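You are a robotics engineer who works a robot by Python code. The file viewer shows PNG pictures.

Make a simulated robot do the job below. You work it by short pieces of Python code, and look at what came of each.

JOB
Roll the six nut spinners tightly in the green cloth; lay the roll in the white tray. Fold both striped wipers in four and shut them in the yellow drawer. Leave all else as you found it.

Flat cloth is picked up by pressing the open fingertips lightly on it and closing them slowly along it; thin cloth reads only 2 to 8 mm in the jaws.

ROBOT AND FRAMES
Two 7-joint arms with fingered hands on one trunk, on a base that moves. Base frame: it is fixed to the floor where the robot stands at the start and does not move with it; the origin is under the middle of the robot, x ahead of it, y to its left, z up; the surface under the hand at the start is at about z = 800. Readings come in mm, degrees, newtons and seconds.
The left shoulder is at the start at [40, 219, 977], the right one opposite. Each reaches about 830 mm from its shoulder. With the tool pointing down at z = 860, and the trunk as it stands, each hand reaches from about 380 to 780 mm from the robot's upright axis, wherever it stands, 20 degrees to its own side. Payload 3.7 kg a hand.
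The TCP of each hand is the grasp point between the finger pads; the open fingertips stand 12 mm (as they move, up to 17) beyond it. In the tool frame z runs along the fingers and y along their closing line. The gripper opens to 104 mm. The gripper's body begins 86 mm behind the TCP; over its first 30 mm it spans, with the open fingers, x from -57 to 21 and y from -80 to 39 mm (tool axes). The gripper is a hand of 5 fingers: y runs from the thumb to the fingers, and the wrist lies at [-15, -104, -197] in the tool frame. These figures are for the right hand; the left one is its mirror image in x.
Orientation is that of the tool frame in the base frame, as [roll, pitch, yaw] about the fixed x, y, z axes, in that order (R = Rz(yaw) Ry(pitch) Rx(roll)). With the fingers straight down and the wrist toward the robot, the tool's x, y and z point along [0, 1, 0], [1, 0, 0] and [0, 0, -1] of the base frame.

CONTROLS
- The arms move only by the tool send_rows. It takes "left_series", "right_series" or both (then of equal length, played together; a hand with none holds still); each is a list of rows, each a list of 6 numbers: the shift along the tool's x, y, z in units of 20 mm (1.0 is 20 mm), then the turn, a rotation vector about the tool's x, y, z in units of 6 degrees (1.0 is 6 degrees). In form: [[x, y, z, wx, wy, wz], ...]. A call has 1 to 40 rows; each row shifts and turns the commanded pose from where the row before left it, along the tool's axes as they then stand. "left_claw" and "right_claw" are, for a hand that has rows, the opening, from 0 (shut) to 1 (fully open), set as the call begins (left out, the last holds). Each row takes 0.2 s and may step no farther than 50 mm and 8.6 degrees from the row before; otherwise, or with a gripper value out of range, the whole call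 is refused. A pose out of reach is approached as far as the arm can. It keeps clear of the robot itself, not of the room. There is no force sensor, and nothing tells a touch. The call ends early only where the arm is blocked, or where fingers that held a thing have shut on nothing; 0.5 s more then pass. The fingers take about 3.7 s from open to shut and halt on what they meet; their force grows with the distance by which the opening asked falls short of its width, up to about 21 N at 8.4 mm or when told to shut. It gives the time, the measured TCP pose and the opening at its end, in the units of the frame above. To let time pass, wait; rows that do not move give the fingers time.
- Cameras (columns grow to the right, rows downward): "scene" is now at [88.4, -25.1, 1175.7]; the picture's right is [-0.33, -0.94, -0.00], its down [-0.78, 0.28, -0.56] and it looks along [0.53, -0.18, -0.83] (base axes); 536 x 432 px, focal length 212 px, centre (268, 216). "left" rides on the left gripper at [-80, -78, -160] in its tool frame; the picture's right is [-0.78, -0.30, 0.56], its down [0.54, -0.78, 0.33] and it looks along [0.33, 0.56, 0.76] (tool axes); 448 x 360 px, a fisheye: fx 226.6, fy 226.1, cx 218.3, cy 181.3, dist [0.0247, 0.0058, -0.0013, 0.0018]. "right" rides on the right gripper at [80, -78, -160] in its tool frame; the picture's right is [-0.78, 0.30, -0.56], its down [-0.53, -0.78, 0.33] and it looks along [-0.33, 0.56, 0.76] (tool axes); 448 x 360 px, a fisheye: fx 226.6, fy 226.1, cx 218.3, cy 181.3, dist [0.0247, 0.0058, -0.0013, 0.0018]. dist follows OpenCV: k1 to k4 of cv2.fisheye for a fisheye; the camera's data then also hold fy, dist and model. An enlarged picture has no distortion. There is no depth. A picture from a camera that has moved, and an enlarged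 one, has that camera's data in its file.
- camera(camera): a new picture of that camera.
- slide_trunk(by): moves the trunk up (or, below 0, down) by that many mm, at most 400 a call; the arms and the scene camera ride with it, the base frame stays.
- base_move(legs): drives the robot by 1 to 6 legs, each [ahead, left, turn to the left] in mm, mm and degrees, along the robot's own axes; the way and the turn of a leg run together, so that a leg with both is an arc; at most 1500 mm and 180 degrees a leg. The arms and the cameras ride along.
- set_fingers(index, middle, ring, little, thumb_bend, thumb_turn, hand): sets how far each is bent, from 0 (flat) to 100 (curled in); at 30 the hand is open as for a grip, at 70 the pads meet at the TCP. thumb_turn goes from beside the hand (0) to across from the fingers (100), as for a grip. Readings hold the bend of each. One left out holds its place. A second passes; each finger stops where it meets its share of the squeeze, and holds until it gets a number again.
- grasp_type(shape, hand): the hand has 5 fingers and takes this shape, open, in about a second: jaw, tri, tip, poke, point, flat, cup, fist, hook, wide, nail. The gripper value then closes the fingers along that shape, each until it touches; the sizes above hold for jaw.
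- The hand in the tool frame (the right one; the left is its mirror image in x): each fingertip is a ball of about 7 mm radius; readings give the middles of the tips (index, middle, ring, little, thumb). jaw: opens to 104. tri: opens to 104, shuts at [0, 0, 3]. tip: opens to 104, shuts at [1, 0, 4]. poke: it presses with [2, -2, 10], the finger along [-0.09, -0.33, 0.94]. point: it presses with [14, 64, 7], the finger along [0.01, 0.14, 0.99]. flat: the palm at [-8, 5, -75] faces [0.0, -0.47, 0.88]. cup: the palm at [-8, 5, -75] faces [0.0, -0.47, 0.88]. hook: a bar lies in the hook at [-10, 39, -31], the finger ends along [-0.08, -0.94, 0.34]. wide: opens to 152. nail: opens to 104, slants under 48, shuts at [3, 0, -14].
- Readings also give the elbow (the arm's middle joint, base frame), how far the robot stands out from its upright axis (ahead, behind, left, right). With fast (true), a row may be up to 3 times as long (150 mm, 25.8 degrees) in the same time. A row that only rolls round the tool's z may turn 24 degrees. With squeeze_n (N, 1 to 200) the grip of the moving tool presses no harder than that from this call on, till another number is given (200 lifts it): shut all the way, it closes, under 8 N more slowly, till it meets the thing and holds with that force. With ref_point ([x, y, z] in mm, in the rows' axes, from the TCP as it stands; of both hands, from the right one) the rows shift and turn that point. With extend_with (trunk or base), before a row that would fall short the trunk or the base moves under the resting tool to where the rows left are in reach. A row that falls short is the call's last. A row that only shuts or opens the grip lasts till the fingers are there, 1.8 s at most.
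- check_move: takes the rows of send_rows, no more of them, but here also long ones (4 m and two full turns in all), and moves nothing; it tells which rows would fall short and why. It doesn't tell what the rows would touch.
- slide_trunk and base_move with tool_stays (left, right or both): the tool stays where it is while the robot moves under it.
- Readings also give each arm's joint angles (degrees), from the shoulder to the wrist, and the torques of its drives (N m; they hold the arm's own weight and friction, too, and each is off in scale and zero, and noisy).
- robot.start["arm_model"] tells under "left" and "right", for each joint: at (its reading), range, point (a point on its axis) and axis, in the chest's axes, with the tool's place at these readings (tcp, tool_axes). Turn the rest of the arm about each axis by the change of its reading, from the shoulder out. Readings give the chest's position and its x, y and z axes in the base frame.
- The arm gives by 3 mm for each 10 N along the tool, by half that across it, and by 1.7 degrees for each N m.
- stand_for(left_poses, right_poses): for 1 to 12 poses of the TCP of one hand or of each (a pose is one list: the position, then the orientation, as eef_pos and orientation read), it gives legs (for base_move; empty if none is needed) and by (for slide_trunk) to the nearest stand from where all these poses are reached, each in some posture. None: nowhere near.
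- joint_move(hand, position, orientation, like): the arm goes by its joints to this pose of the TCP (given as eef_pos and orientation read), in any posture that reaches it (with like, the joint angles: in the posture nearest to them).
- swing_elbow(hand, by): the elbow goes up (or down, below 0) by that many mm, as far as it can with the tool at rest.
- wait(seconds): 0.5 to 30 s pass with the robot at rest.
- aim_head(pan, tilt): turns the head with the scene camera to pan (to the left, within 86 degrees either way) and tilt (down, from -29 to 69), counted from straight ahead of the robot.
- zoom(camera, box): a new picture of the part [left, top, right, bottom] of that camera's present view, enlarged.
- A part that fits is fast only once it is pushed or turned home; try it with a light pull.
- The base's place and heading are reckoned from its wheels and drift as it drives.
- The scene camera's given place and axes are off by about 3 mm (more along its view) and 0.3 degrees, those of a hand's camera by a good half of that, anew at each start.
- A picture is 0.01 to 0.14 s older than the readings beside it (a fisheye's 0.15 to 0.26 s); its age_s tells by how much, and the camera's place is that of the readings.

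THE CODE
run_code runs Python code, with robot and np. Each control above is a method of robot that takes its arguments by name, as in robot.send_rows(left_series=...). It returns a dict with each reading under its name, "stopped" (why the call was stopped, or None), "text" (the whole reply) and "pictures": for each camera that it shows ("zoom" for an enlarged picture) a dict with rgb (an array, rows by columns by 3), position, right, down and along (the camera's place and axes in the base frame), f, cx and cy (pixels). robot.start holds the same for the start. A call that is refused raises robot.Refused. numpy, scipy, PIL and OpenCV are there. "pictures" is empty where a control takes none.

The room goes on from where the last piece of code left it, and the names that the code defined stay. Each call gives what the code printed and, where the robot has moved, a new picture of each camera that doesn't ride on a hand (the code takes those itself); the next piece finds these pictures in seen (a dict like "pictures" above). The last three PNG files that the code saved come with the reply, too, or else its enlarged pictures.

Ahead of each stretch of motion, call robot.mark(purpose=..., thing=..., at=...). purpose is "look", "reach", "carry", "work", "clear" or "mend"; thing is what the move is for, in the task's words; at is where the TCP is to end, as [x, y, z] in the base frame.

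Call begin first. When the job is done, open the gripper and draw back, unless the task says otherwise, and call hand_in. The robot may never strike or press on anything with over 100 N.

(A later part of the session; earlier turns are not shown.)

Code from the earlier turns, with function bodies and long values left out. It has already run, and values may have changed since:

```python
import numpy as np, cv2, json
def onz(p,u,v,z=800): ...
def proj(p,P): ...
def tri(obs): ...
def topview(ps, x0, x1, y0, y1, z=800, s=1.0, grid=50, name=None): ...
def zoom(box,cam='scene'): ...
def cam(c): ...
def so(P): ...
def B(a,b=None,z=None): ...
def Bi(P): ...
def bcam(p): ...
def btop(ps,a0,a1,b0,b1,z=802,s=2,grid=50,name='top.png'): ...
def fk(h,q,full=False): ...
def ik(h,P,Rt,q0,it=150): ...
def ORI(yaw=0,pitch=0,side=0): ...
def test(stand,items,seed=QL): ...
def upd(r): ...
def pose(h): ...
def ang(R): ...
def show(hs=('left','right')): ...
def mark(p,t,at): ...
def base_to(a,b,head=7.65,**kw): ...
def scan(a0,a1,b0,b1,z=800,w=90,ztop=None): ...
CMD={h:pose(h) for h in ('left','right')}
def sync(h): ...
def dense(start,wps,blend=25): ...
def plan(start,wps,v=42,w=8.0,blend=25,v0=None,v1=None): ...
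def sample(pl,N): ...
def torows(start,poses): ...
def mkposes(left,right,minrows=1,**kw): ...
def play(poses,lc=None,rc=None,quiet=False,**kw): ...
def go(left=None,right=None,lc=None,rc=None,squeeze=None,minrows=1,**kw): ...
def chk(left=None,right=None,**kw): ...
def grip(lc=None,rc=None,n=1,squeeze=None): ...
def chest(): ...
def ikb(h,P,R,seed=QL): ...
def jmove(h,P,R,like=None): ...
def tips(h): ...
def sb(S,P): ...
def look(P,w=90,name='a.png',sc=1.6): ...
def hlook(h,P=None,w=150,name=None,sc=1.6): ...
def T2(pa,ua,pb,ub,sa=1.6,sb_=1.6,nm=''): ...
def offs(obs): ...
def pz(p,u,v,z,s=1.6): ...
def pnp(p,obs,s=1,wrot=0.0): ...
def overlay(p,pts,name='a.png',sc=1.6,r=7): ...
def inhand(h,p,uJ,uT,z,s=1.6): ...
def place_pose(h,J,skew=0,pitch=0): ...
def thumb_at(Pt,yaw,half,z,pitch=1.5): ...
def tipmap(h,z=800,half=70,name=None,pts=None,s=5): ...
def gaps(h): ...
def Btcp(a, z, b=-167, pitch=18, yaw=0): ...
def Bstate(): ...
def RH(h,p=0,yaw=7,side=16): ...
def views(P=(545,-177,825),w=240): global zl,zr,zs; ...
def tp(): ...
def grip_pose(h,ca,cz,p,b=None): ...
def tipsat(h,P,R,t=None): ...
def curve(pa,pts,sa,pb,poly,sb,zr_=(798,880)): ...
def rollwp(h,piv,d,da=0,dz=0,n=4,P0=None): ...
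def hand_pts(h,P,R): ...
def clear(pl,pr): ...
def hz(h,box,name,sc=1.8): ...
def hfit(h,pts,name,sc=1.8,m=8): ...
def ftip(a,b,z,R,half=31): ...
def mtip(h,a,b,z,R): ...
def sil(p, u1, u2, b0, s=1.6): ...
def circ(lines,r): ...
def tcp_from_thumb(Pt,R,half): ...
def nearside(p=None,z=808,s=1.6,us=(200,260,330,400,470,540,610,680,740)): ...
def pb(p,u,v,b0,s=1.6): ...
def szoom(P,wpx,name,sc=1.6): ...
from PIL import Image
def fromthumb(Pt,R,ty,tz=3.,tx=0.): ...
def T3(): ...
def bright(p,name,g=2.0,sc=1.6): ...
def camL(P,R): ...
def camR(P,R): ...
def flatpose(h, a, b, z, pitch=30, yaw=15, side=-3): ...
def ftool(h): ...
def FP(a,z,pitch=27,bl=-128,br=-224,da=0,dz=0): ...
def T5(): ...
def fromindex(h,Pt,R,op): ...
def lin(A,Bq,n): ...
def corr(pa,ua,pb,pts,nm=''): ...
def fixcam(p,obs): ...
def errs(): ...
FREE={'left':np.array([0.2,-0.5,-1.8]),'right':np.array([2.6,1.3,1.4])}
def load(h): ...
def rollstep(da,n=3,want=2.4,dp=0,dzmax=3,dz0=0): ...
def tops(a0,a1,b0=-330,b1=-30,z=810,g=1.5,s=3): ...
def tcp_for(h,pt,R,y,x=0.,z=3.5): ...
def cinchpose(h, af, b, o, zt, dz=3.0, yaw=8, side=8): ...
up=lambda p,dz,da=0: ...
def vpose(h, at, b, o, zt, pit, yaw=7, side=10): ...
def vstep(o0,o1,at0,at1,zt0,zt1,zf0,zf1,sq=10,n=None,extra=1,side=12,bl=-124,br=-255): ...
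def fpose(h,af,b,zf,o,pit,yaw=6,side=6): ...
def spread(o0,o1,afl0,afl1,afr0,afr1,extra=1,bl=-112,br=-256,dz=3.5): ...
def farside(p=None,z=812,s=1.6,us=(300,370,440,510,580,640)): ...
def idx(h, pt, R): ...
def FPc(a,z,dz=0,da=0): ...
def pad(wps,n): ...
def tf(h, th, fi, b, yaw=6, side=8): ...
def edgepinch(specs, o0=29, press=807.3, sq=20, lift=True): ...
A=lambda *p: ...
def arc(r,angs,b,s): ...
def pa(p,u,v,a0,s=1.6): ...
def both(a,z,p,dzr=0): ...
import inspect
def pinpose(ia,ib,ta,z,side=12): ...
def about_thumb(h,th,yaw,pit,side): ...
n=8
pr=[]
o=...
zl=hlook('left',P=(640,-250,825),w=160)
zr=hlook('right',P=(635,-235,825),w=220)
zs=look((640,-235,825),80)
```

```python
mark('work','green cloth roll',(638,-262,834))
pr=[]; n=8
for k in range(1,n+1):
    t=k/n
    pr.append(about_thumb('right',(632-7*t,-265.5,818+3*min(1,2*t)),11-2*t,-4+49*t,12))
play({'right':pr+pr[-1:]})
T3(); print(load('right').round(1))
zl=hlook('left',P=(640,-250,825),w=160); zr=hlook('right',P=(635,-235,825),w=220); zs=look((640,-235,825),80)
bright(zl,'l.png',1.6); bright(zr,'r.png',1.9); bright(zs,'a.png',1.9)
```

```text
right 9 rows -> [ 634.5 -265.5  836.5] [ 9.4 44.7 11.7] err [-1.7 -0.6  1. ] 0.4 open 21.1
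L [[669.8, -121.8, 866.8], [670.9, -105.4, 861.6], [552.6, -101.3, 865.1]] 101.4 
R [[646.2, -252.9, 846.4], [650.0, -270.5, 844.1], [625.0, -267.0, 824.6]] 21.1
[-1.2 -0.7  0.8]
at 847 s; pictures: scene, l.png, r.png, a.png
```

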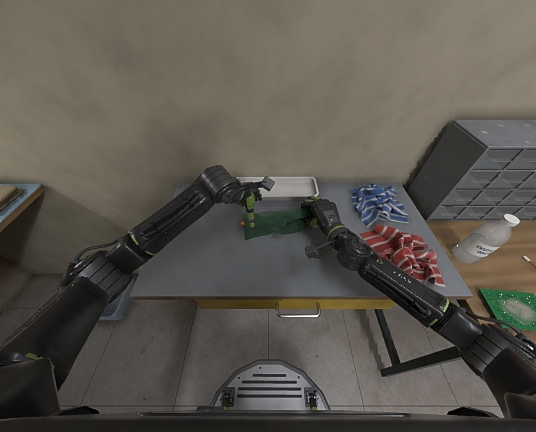

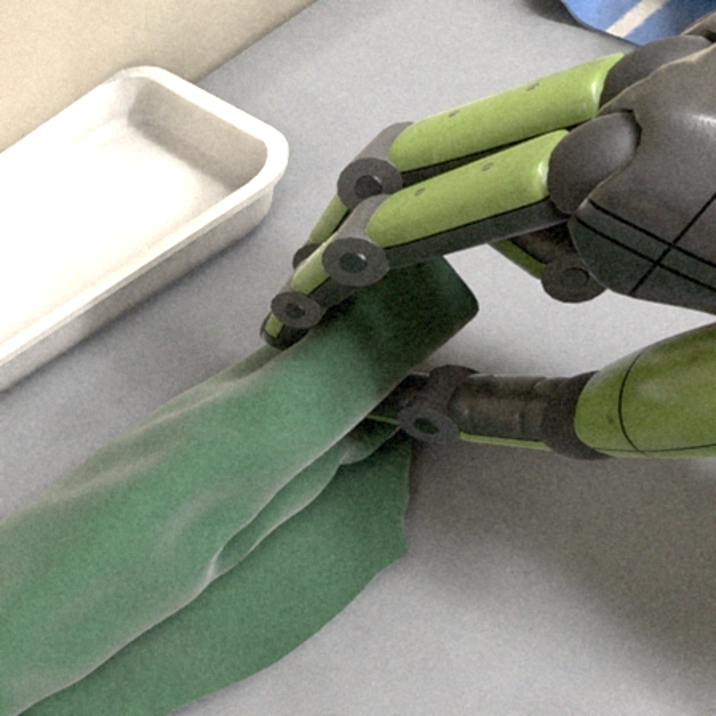

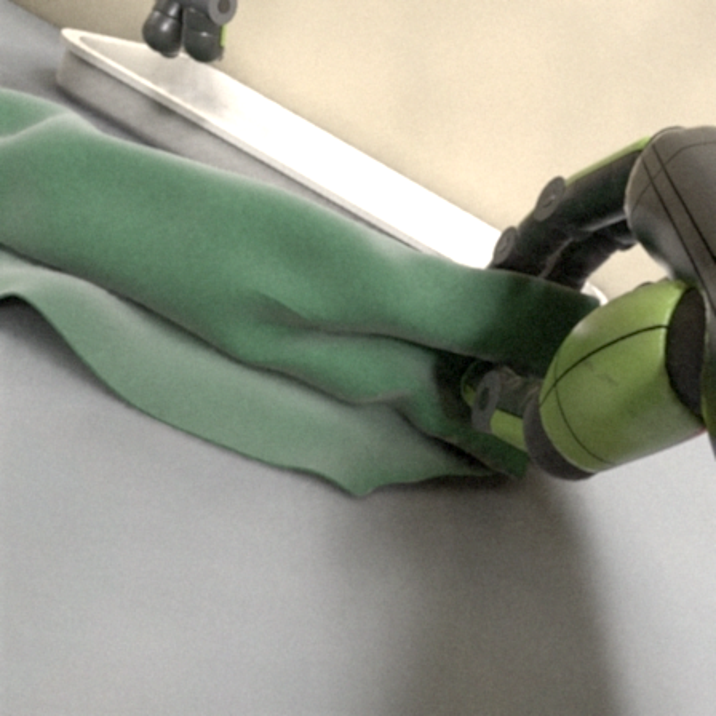

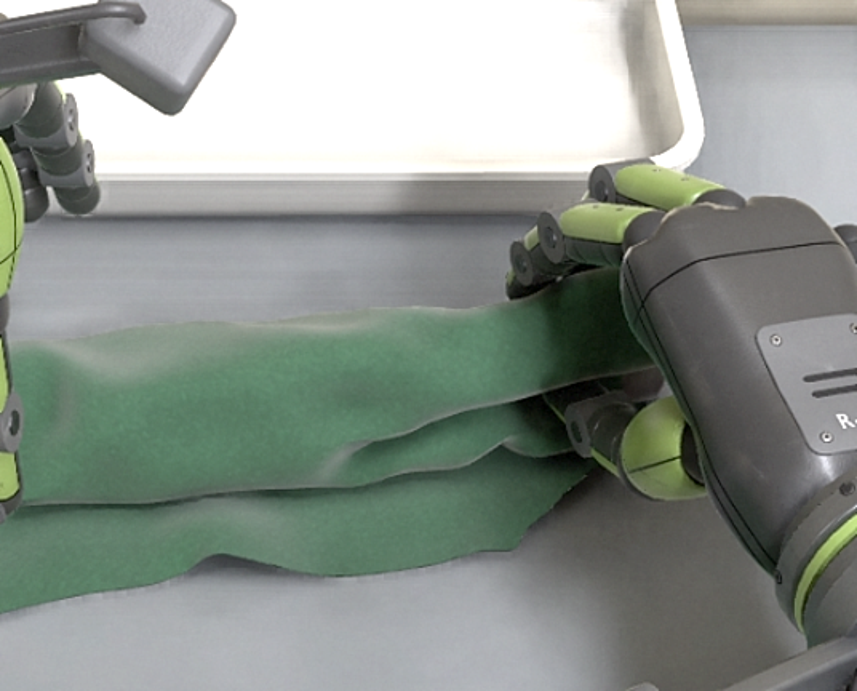

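```python
mark('work','green cloth roll',(600,-262,832))
pr=[]
for th,fi in (((619,820),(644.5,846)),((611,818),(640,846)),((602,817),(634,846)),((593,816),(627,845)),((584,815),(620,844)),((576,814),(613,843))):
    p,o=tf('right',th,fi,-265,8,12); pr.append(p)
print(o,[ang(p[1])[1] for p in pr])
play({'right':pr+pr[-1:]},rc=36)
T3(); print(load('right').round(1))
zl=hlook('left',P=(620,-240,825),w=180); zr=hlook('right',P=(615,-235,825),w=220); zs=look((620,-215,825),90)
bright(zl,'l.png',1.6); bright(zr,'r.png',1.9); bright(zs,'a.png',1.9)
```

```text
31.510637094172637 [np.float64(46.6), np.float64(45.0), np.float64(43.2), np.float64(41.4), np.float64(39.8), np.float64(39.0)]
right 7 rows -> [ 592.1 -267.   831.8] [ 7.7 38.9 12.1] err [-0.9 -0.9  0.9] 0.3 open 36.3
L [[669.8, -122.1, 866.7], [671.0, -105.8, 861.5], [552.7, -101.4, 865.0]] 101.4 
R [[611.3, -254.3, 845.8], [616.3, -271.9, 843.5], [573.2, -269.1, 813.4]] 36.3
[-0.4 -1.   0.7]
at 849 s; pictures: scene, l.png, r.png, a.png
```

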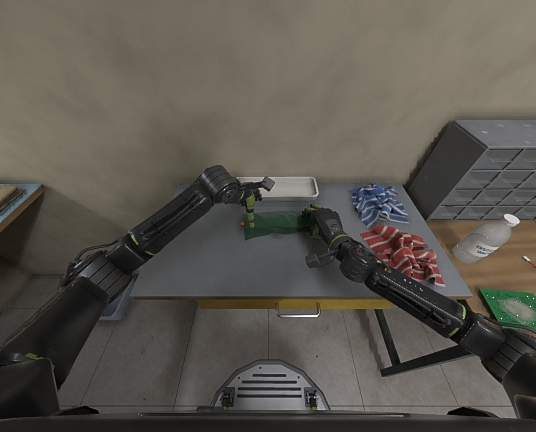

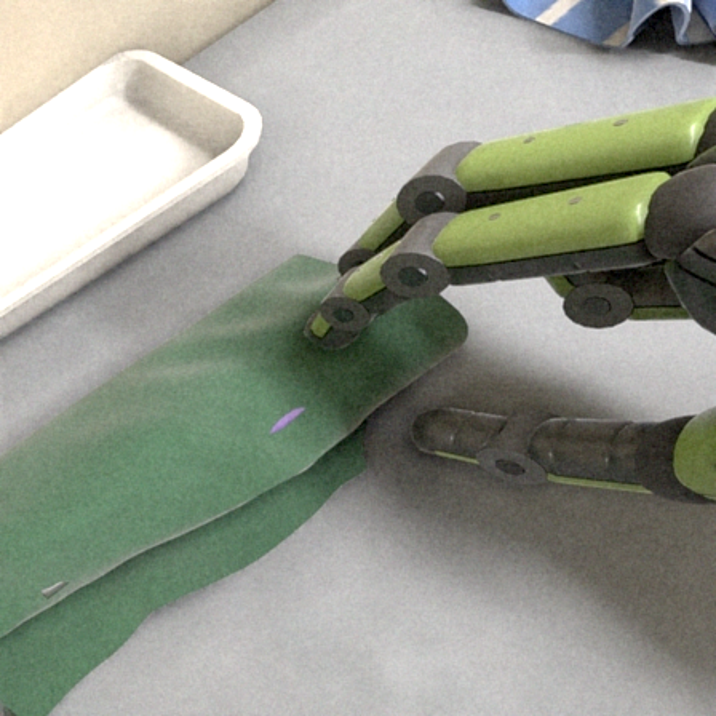

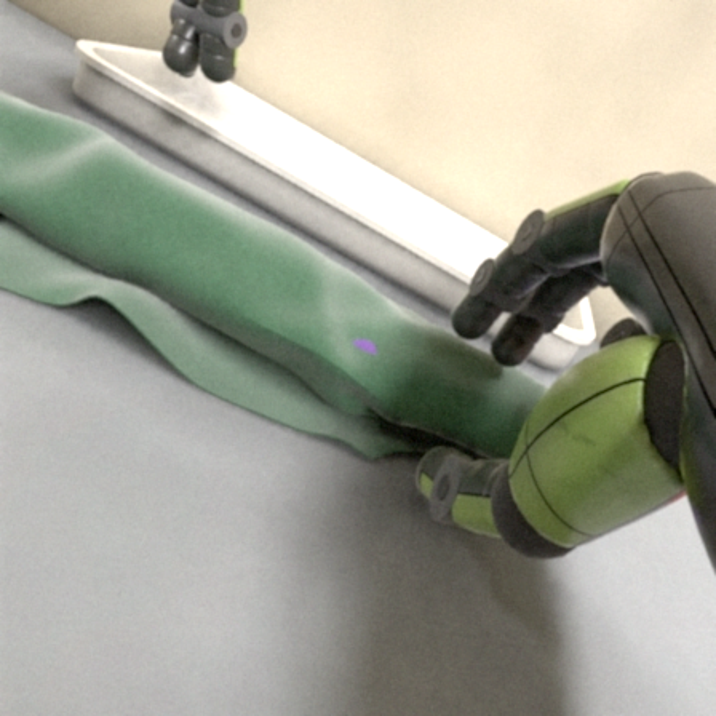

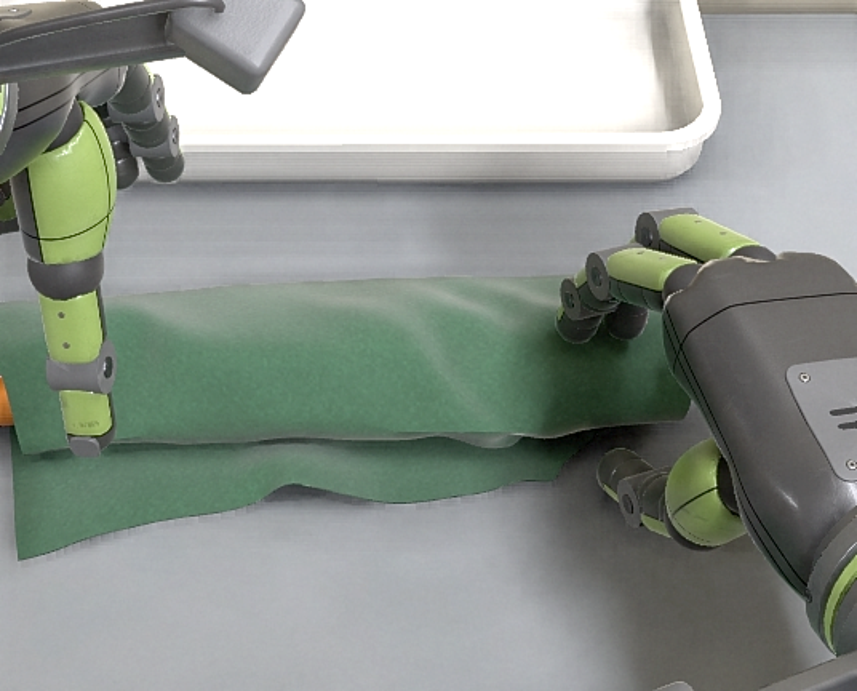

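```python
zl=hlook('left',P=(620,-200,815),w=260); zs=look((620,-185,825),105)
tops(530,700,-340,-30,z=818,s=3)
```

```text
at 849 s; pictures: t1.png, t2.png, t3.png
```

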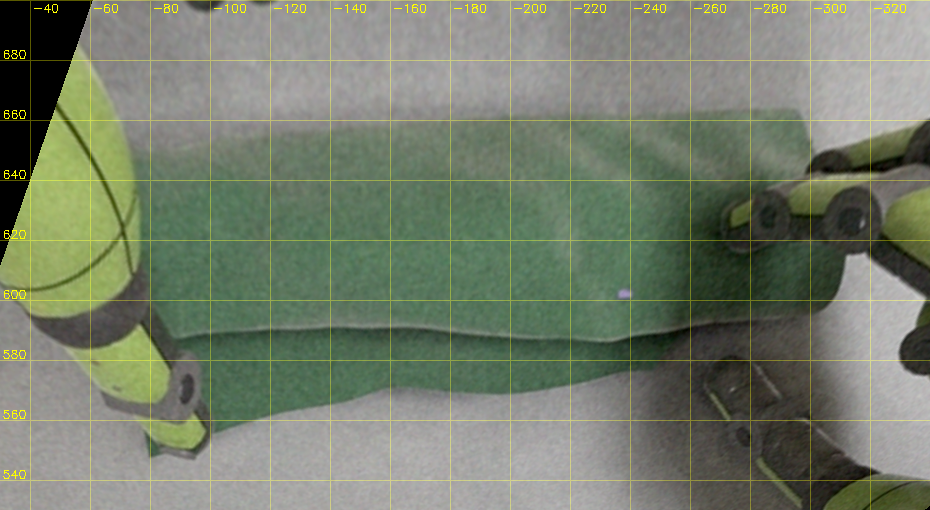

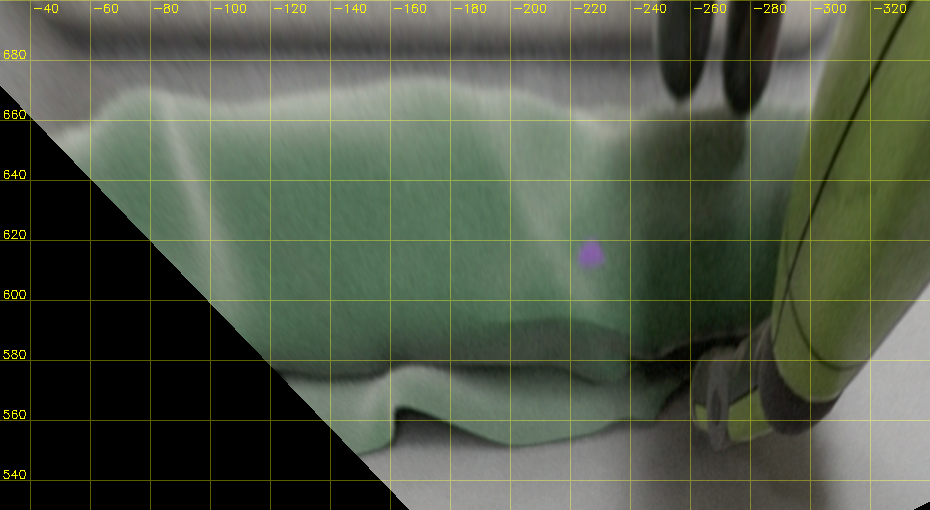

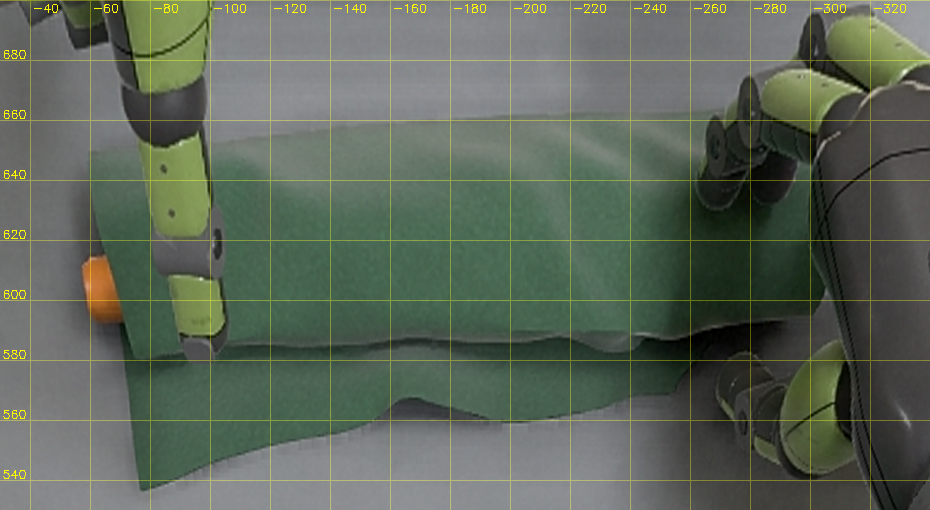

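```python
zl=hlook('left',P=(775,-250,820),w=200); zs=look((775,-260,820),70); zr=hlook('right',P=(760,-200,820),w=220)
def top1(p,a0,a1,b0,b1,z,s,name,g=1.0,grid=10):
    btop([p],a0,a1,b0,b1,z=z,s=s,grid=grid,name=name)
    im=np.array(Image.open(name).convert('RGB')).astype(float); Image.fromarray((255*np.clip(im*g/255,0,1)).astype(np.uint8)).save(name)
top1(zl,700,850,-360,-200,834,5,'t1.png',grid=20); top1(zs,700,850,-360,-200,834,5,'t2.png',grid=20); top1(zl,700,850,-360,-200,803,5,'t3.png',grid=20)
print(Bi(zl['position']),Bi(zs['position']),Bi(zr['position']))
```

```text
[ 530.05576393 -143.94286061 1038.8       ] [ 156.33190081 -148.43219593 1356.        ] [ 418.8941523 -245.1456081  917.6      ]
at 849 s; pictures: t1.png, t2.png, t3.png
```

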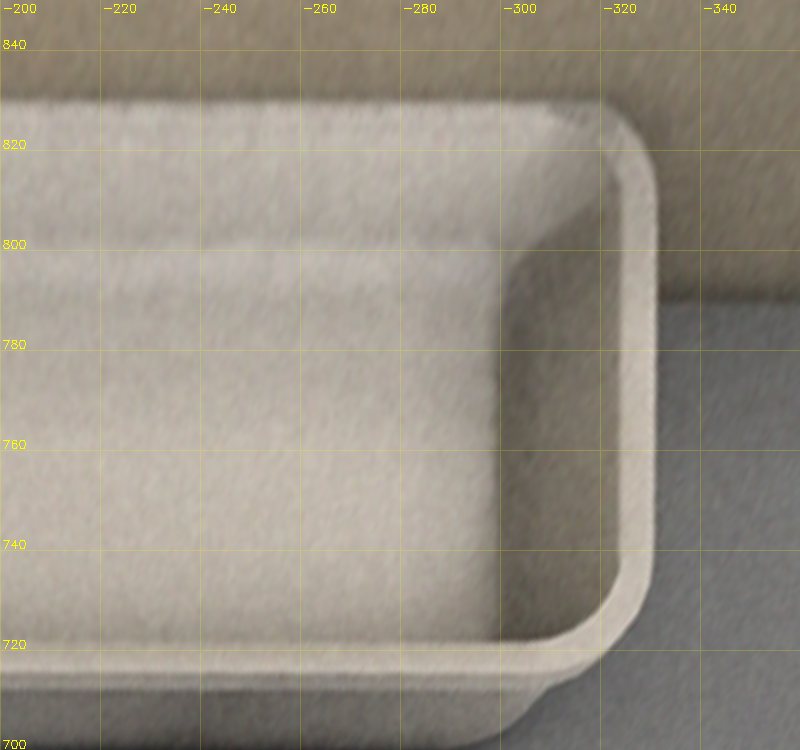

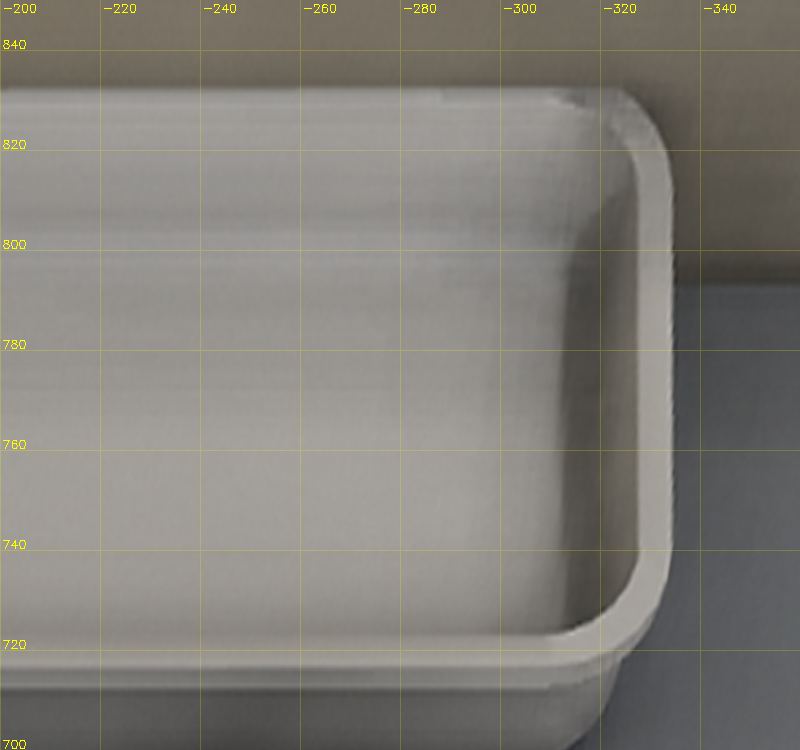

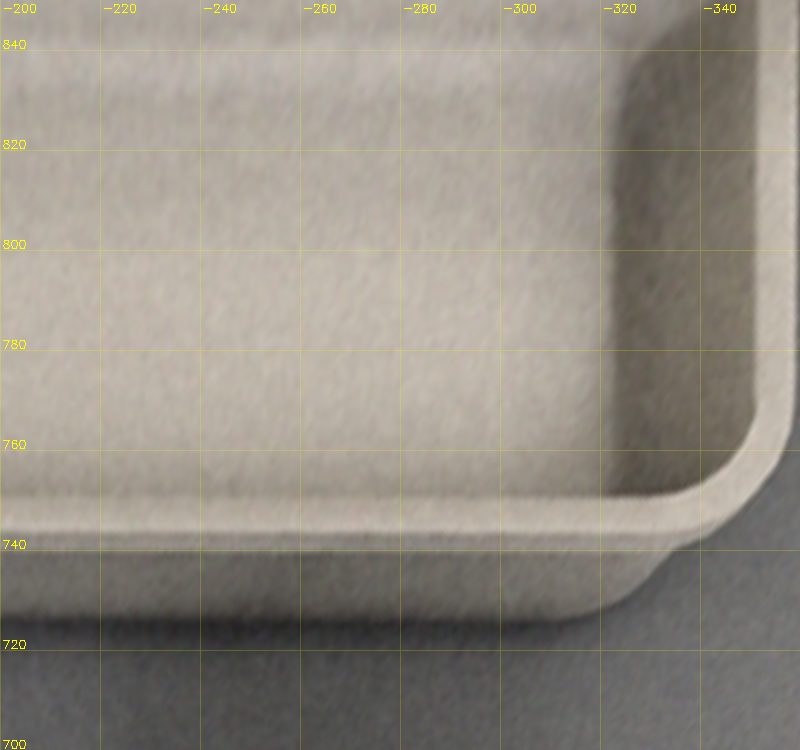

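```python
mark('reach','orange nut spinner',(640,-40,820))
pl1,o=tf('left',(605,-40,846),(676,858),-40,4,20) if False else (None,None)
def thumb_at(h,th,o,yaw,pit,side):
    R=ORI(yaw,pit,side); return np.array(th,float)-R@np.array([0,-(o+16)/2,2.5])-FREE[h],R
wl=[thumb_at('left',(602,-45,850),55,-4,8,-20),thumb_at('left',(605,-42,815),55,-4,8,-22)]
wr=[(A(604,-265,850),ORI(7,30,12)),(A(626,-258,856),ORI(6,0,12))]
ps=mkposes(wl,wr,10); print(min(clear(a,b) for a,b in zip(ps['left'],ps['right'])))
play(ps,lc=55,rc=76)
T3()
zl=hlook('left',P=(610,-70,815),w=160); zr=hlook('right',P=(625,-200,815),w=300); zs=look((620,-175,825),110)
bright(zl,'l.png',1.6); bright(zr,'r.png',1.9); bright(zs,'a.png',1.9)
```

```text
110.514183365044
left 10 rows -> [639.7 -43.4 821.5] [ -3.9   7.8 -21.7] err [-0.3  0.3 -0.5] 0.4 open 55.0
right 10 rows -> [ 625.7 -258.5  856. ] [ 6.  -0.2 11.8] err [-0.3 -0.5  0. ] 0.3 open 75.7
L [[674.4, -54.2, 825.7], [674.9, -39.1, 819.1], [604.5, -42.1, 813.4]] 55.0 
R [[669.3, -244.1, 853.4], [672.0, -262.5, 850.1], [579.8, -262.2, 853.1]] 75.7
at 852 s; pictures: scene, l.png, r.png, a.png
```

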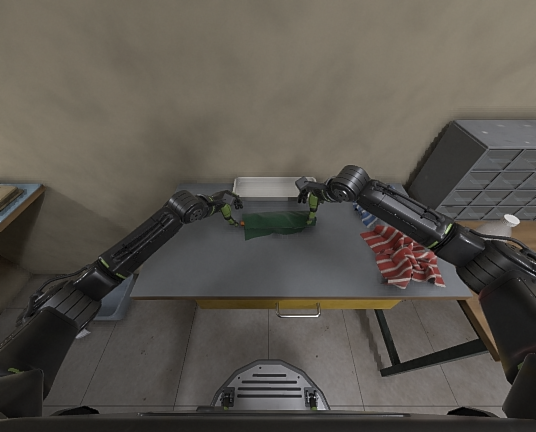

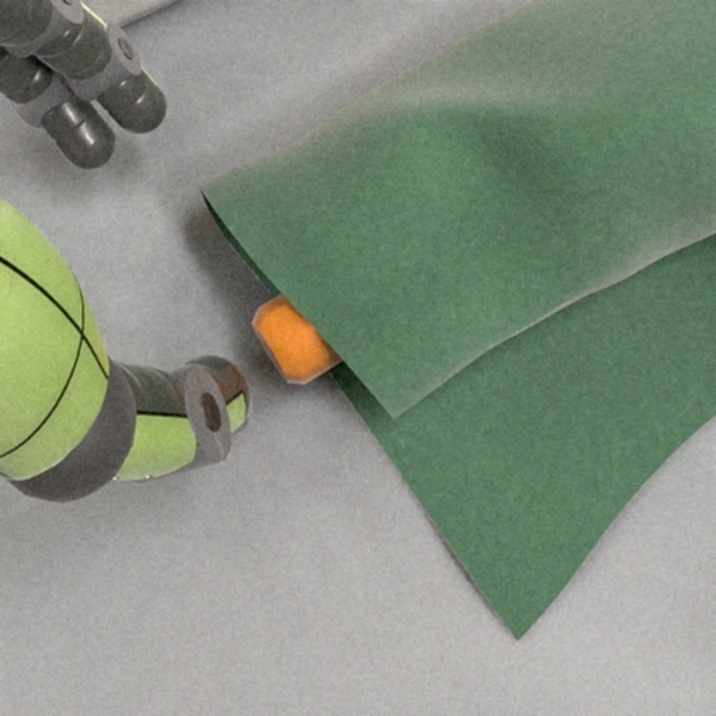

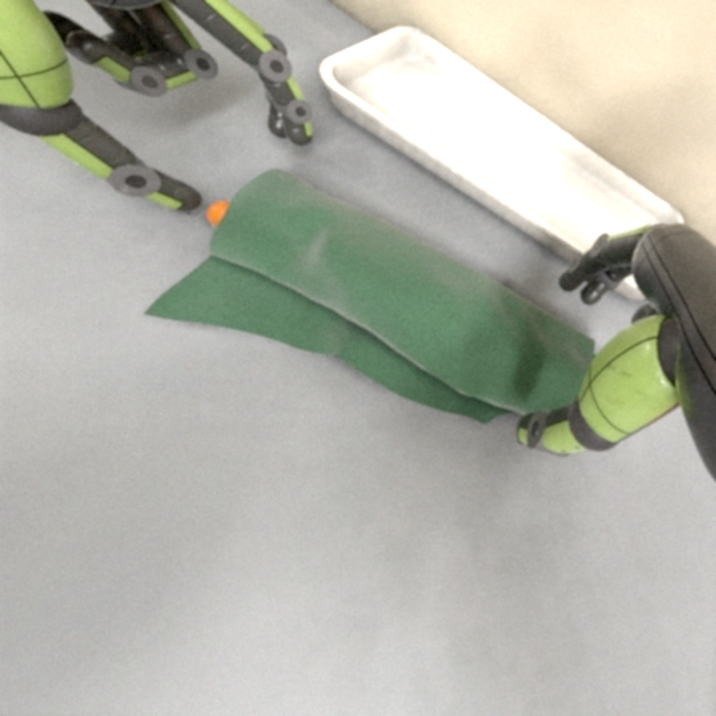

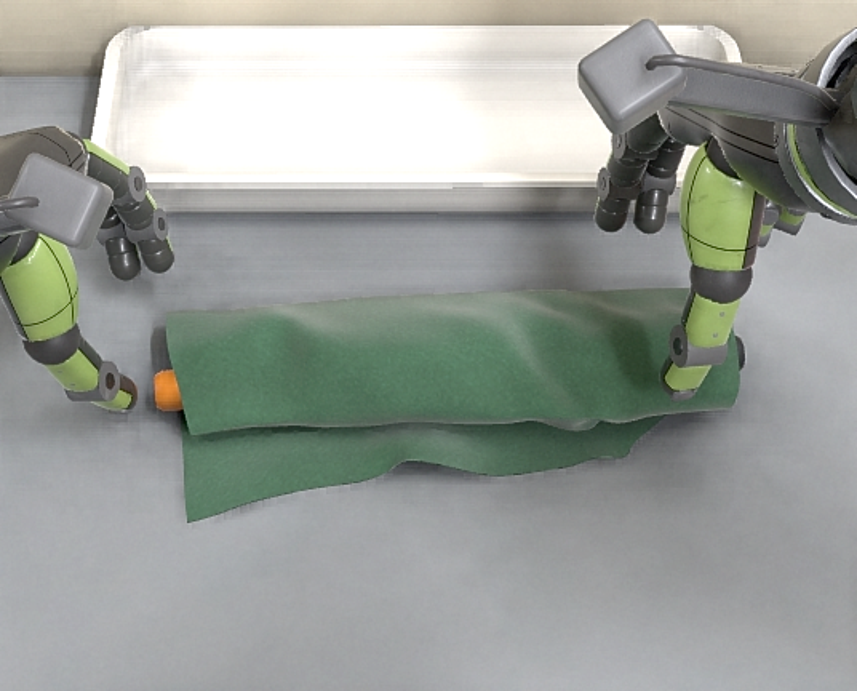

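```python
Po=T2(zl,(274,350),zs,(157,391),nm='orange end'); T2(zl,(296,340),zr,(218,213),nm='orange mid')
a_=float(np.clip(Po[0],600,612))
p1=thumb_at('left',(a_,-48,814.5),55,-4,8,-22); p2=thumb_at('left',(a_+1,-68,814.5),55,-4,8,-22)
mark('work','orange nut spinner',p2[0])
play({'left':lin(CMD['left'],p1,1)+lin(p1,p2,5)+[p2]})
T3(); print(load('left').round(1))
zl=hlook('left',P=(610,-90,815),w=160); zr=hlook('right',P=(625,-200,815),w=300); zs=look((620,-175,825),110)
bright(zl,'l.png',1.6); bright(zr,'r.png',1.9); bright(zs,'a.png',1.9)
```

```text
orange end [607.3 -58.7 814.3] [0.4 0.4]
orange mid [603.5 -63.2 825.4] [0.5 0.5]
left 7 rows -> [643.2 -69.4 821. ] [ -3.9   7.8 -21.6] err [-0.1  0.4 -0.5] 0.5 open 55.0
L [[677.9, -80.2, 825.2], [678.4, -65.0, 818.6], [608.0, -68.1, 812.9]] 55.0 
R [[669.3, -244.1, 853.4], [672.0, -262.5, 850.1], [579.8, -262.1, 853.1]] 75.7
[ 0.1  0.1 -0.7]
at 854 s; pictures: scene, l.png, r.png, a.png
```

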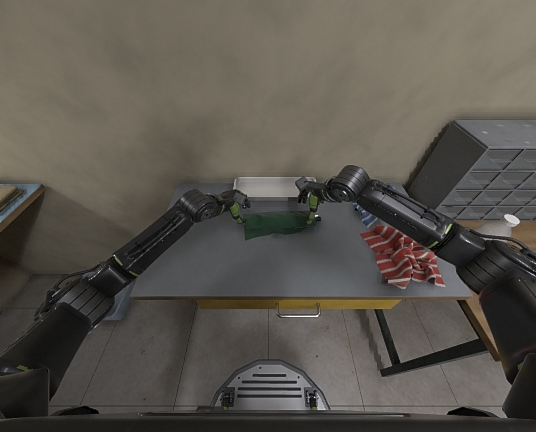

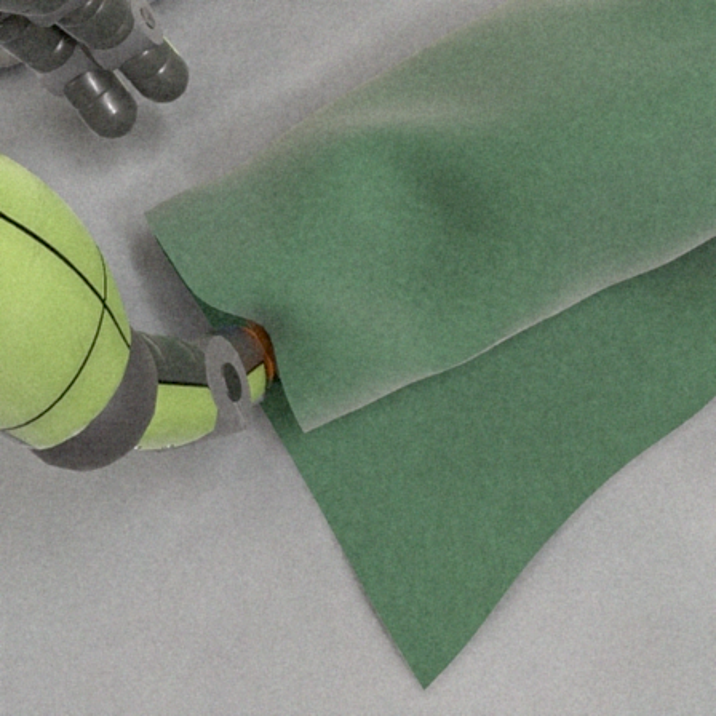

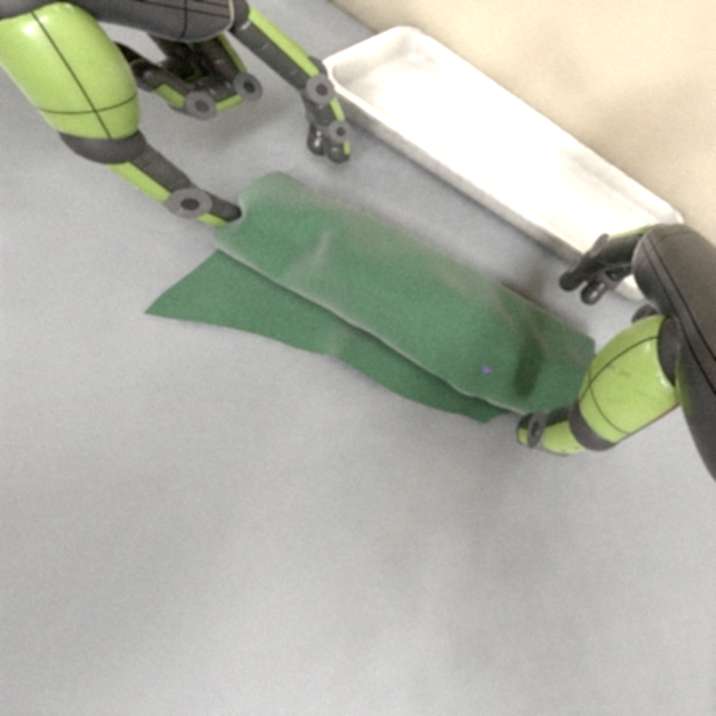

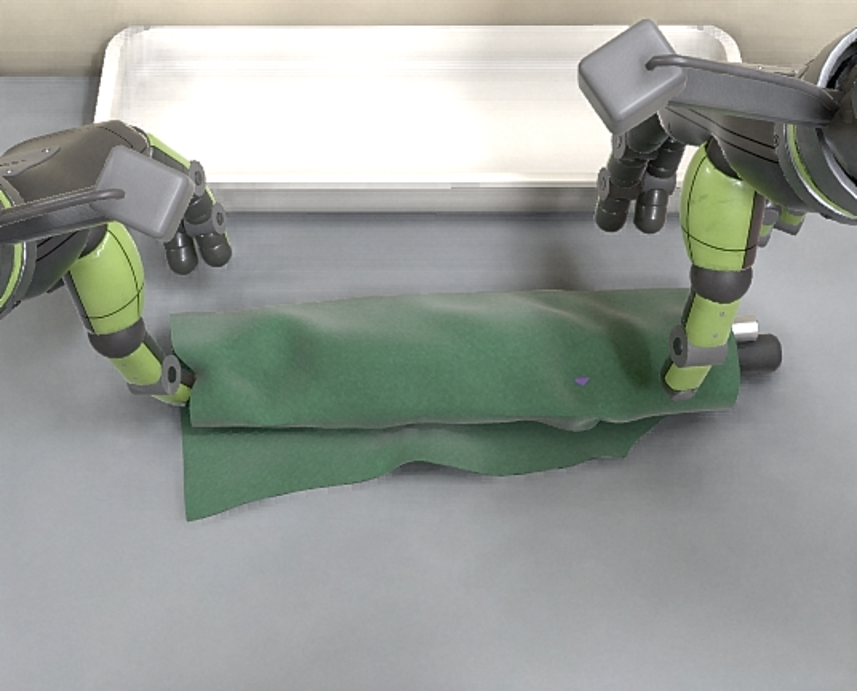

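```python
mark('mend','black nut spinner',(638,-338,838))
wr=[(A(634,-325,856),ORI(4,0,18)),(A(638,-338,840),ORI(3,0,22))]
go(right=wr,rc=4,minrows=13)
T3()
zr=hlook('right',P=(635,-305,815),w=130); zs=look((635,-305,815),45)
bright(zr,'r.png',1.9); bright(zs,'a.png',1.9)
```

```text
right 13 rows -> [ 636.5 -338.1  840.9] [ 2.9 -0.  22. ] err [-1.5 -0.1  0.9] 0.0 open 2.7
L [[677.8, -80.6, 825.3], [678.4, -65.4, 818.7], [607.9, -68.5, 813.0]] 55.0 
R [[645.1, -327.5, 840.9], [645.0, -344.6, 833.7], [626.7, -337.3, 838.4]] 2.7
at 857 s; pictures: scene, r.png, a.png
```

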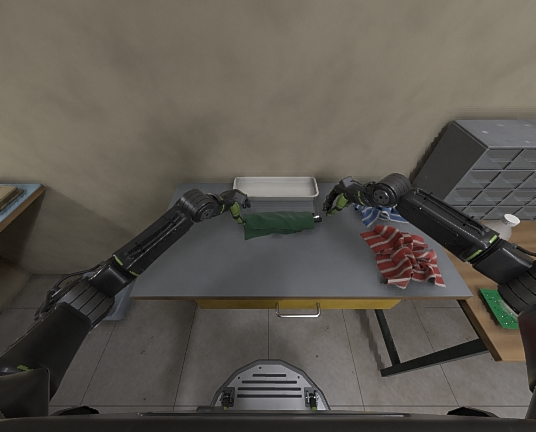

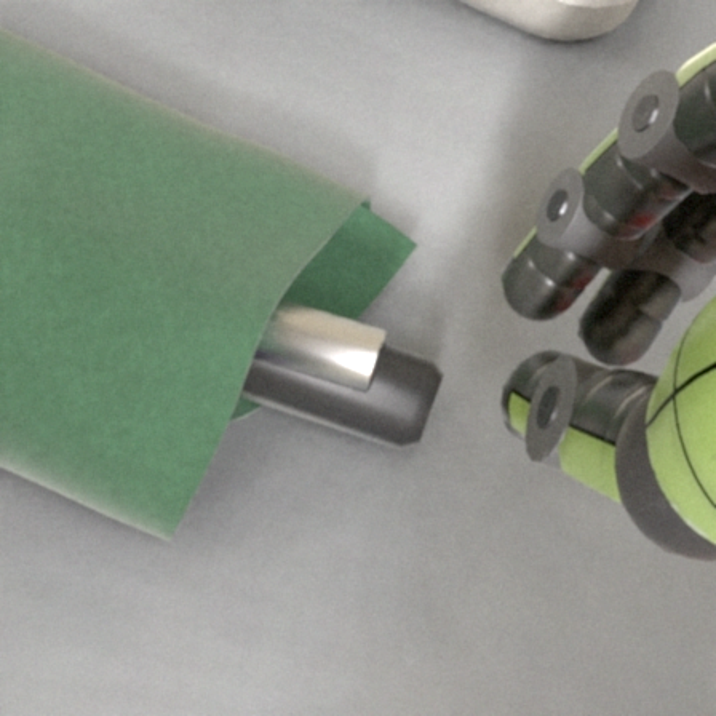

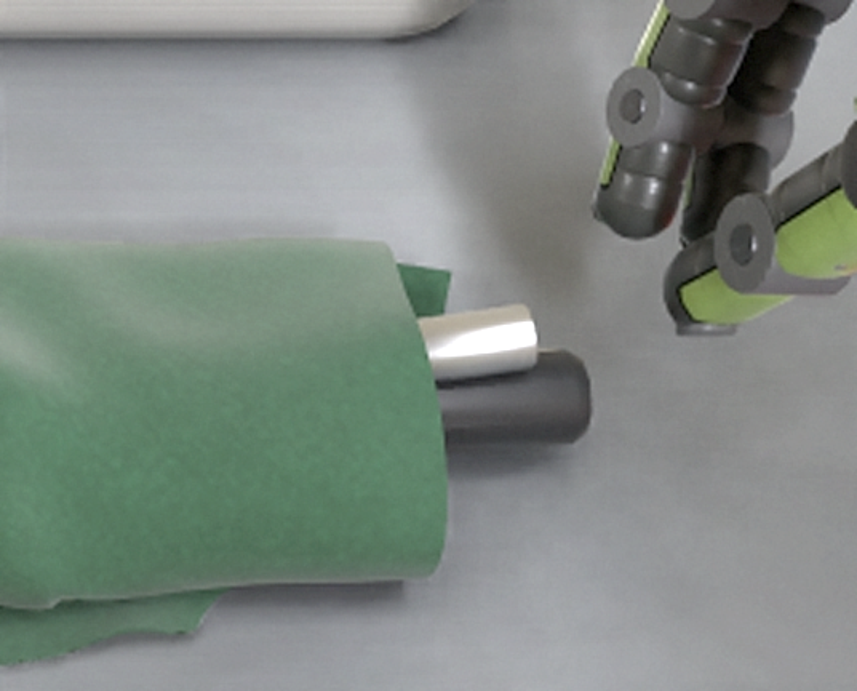

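```python
def shifted(p,db):
    q=dict(p); q['position']=np.array(p['position'],float)+(B((0,db,0))-B((0,0,0))); return q
for db in (0,-5,-9):
    q=shifted(zr,db)
    T2(q,(375,360),zs,(533,337),nm=f'{db} socket'); T2(q,(428,407),zs,(585,397),nm=' black'); T2(q,(415,245),zs,(451,272),nm=' corner');T2(q,(535,283),zs,(635,203),nm=' index tip')
T3()
```

```text
0 socket [ 617.6 -311.1  841.7] [4. 4.]
 black [ 619.3 -322.3  824.6] [5.1 5.1]
 corner [ 647.1 -305.   825.7] [3.2 3.2]
 index tip [ 635.5 -329.3  855.6] [3.5 3.5]
-5 socket [ 620.8 -314.   836.3] [2.2 2.2]
 black [ 622.3 -325.5  819.4] [3.1 3.1]
 corner [ 651.6 -307.9  818.9] [1.5 1.5]
 index tip [ 640.1 -332.9  849.1] [1.7 1.7]
-9 socket [ 623.3 -316.4  832. ] [0.7 0.7]
 black [ 624.7 -328.   815.2] [1.5 1.5]
 corner [ 655.3 -310.2  813.5] [0.2 0.2]
 index tip [ 643.7 -335.7  843.9] [0.2 0.2]
L [[677.8, -80.6, 825.3], [678.4, -65.4, 818.7], [607.9, -68.5, 813.0]] 55.0 
R [[645.1, -327.5, 840.9], [645.0, -344.6, 833.7], [626.7, -337.3, 838.4]] 2.7
at 857 s; pictures: none, as the robot has not moved
```

```python
p0=thumb_at('right',(626,-336,826),42,3,22,20); p1=thumb_at('right',(626,-333,812.5),42,3,28,20); p2=thumb_at('right',(625,-309,812.5),42,3,28,20)
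mark('mend','black nut spinner',p2[0])
play({'right':lin(CMD['right'],p0,5)+lin(p0,p1,3)+lin(p1,p2,6)+[p2]},rc=42)
T3(); print(load('left').round(1),load('right').round(1))
zl=hlook('left',P=(610,-90,815),w=160); zr=hlook('right',P=(635,-295,815),w=150); zs=look((620,-190,825),120)
bright(zl,'l.png',1.6); bright(zr,'r.png',1.9); bright(zs,'a.png',1.9)
```

```text
right 15 rows -> [ 648.6 -312.7  829.1] [ 3.3 28.  19.6] err [-1.4 -4.1  1.1] 0.4 open 39.8
L [[677.9, -78.1, 825.7], [678.5, -62.9, 819.1], [608.9, -61.9, 812.5]] 55.8 
R [[673.9, -301.7, 841.4], [677.9, -317.5, 836.3], [624.7, -317.2, 811.5]] 39.8
[ 0.2  2.4 -0.2] [-0.9 -4.2  0.9]
at 861 s; pictures: scene, l.png, r.png, a.png
```

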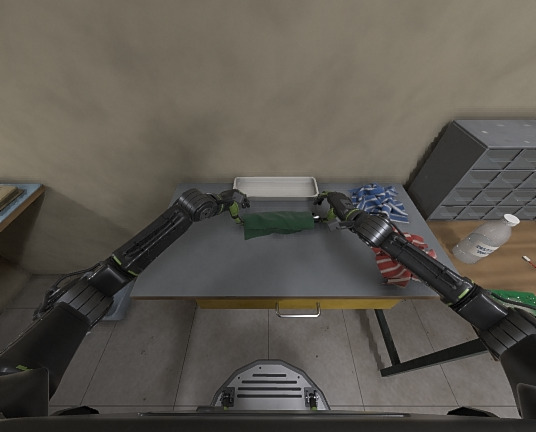

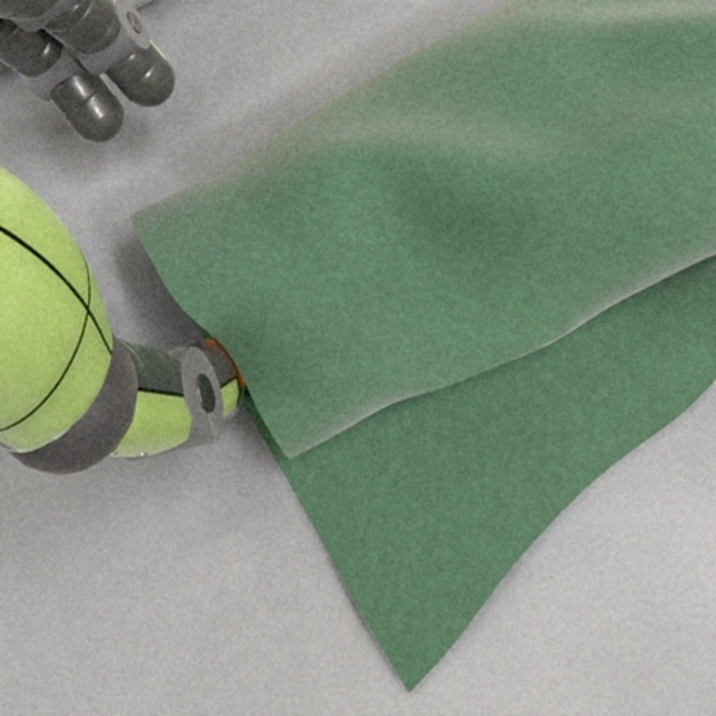

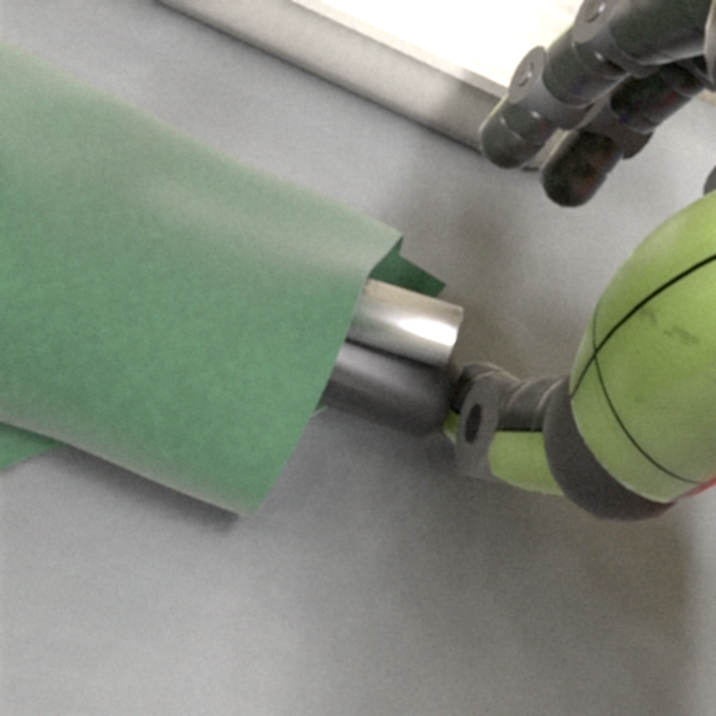

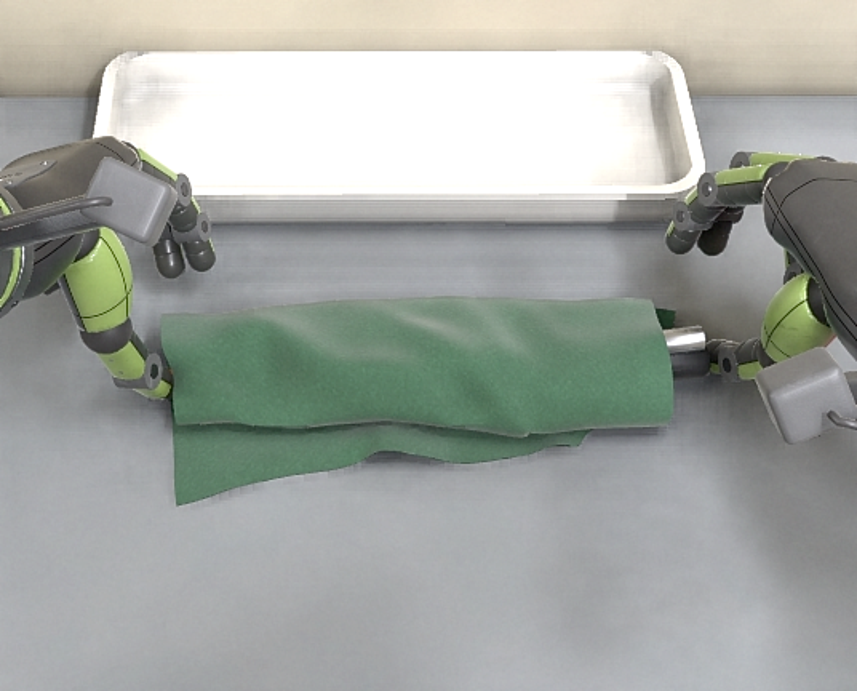

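```python
mark('mend','black nut spinner',CMD['right'][0])
pl=thumb_at('left',(608,-53,814.5),55,-4,8,-22)
play({'left':lin(CMD['left'],pl,4)+[pl]})
T3(); print(load('left').round(1),load('right').round(1))
zl=hlook('left',P=(610,-90,815),w=160); zr=hlook('right',P=(635,-295,815),w=150); zs=look((625,-290,820),50)
bright(zl,'l.png',1.6); bright(zr,'r.png',1.9); bright(zs,'a.png',1.9)
```

```text
left 5 rows -> [643.7 -52.8 820.5] [ -4.1   7.8 -21.7] err [ 0.7  2.  -1. ] 0.3 open 54.6
L [[678.4, -63.7, 824.7], [678.9, -48.5, 818.1], [609.1, -53.8, 814.7]] 54.6 
R [[674.2, -300.6, 840.6], [678.2, -316.5, 835.5], [624.0, -308.5, 812.7]] 40.6
[ 0.9  1.7 -1.2] [-0.5 -3.1  0.1]
at 862 s; pictures: scene, l.png, r.png, a.png
```

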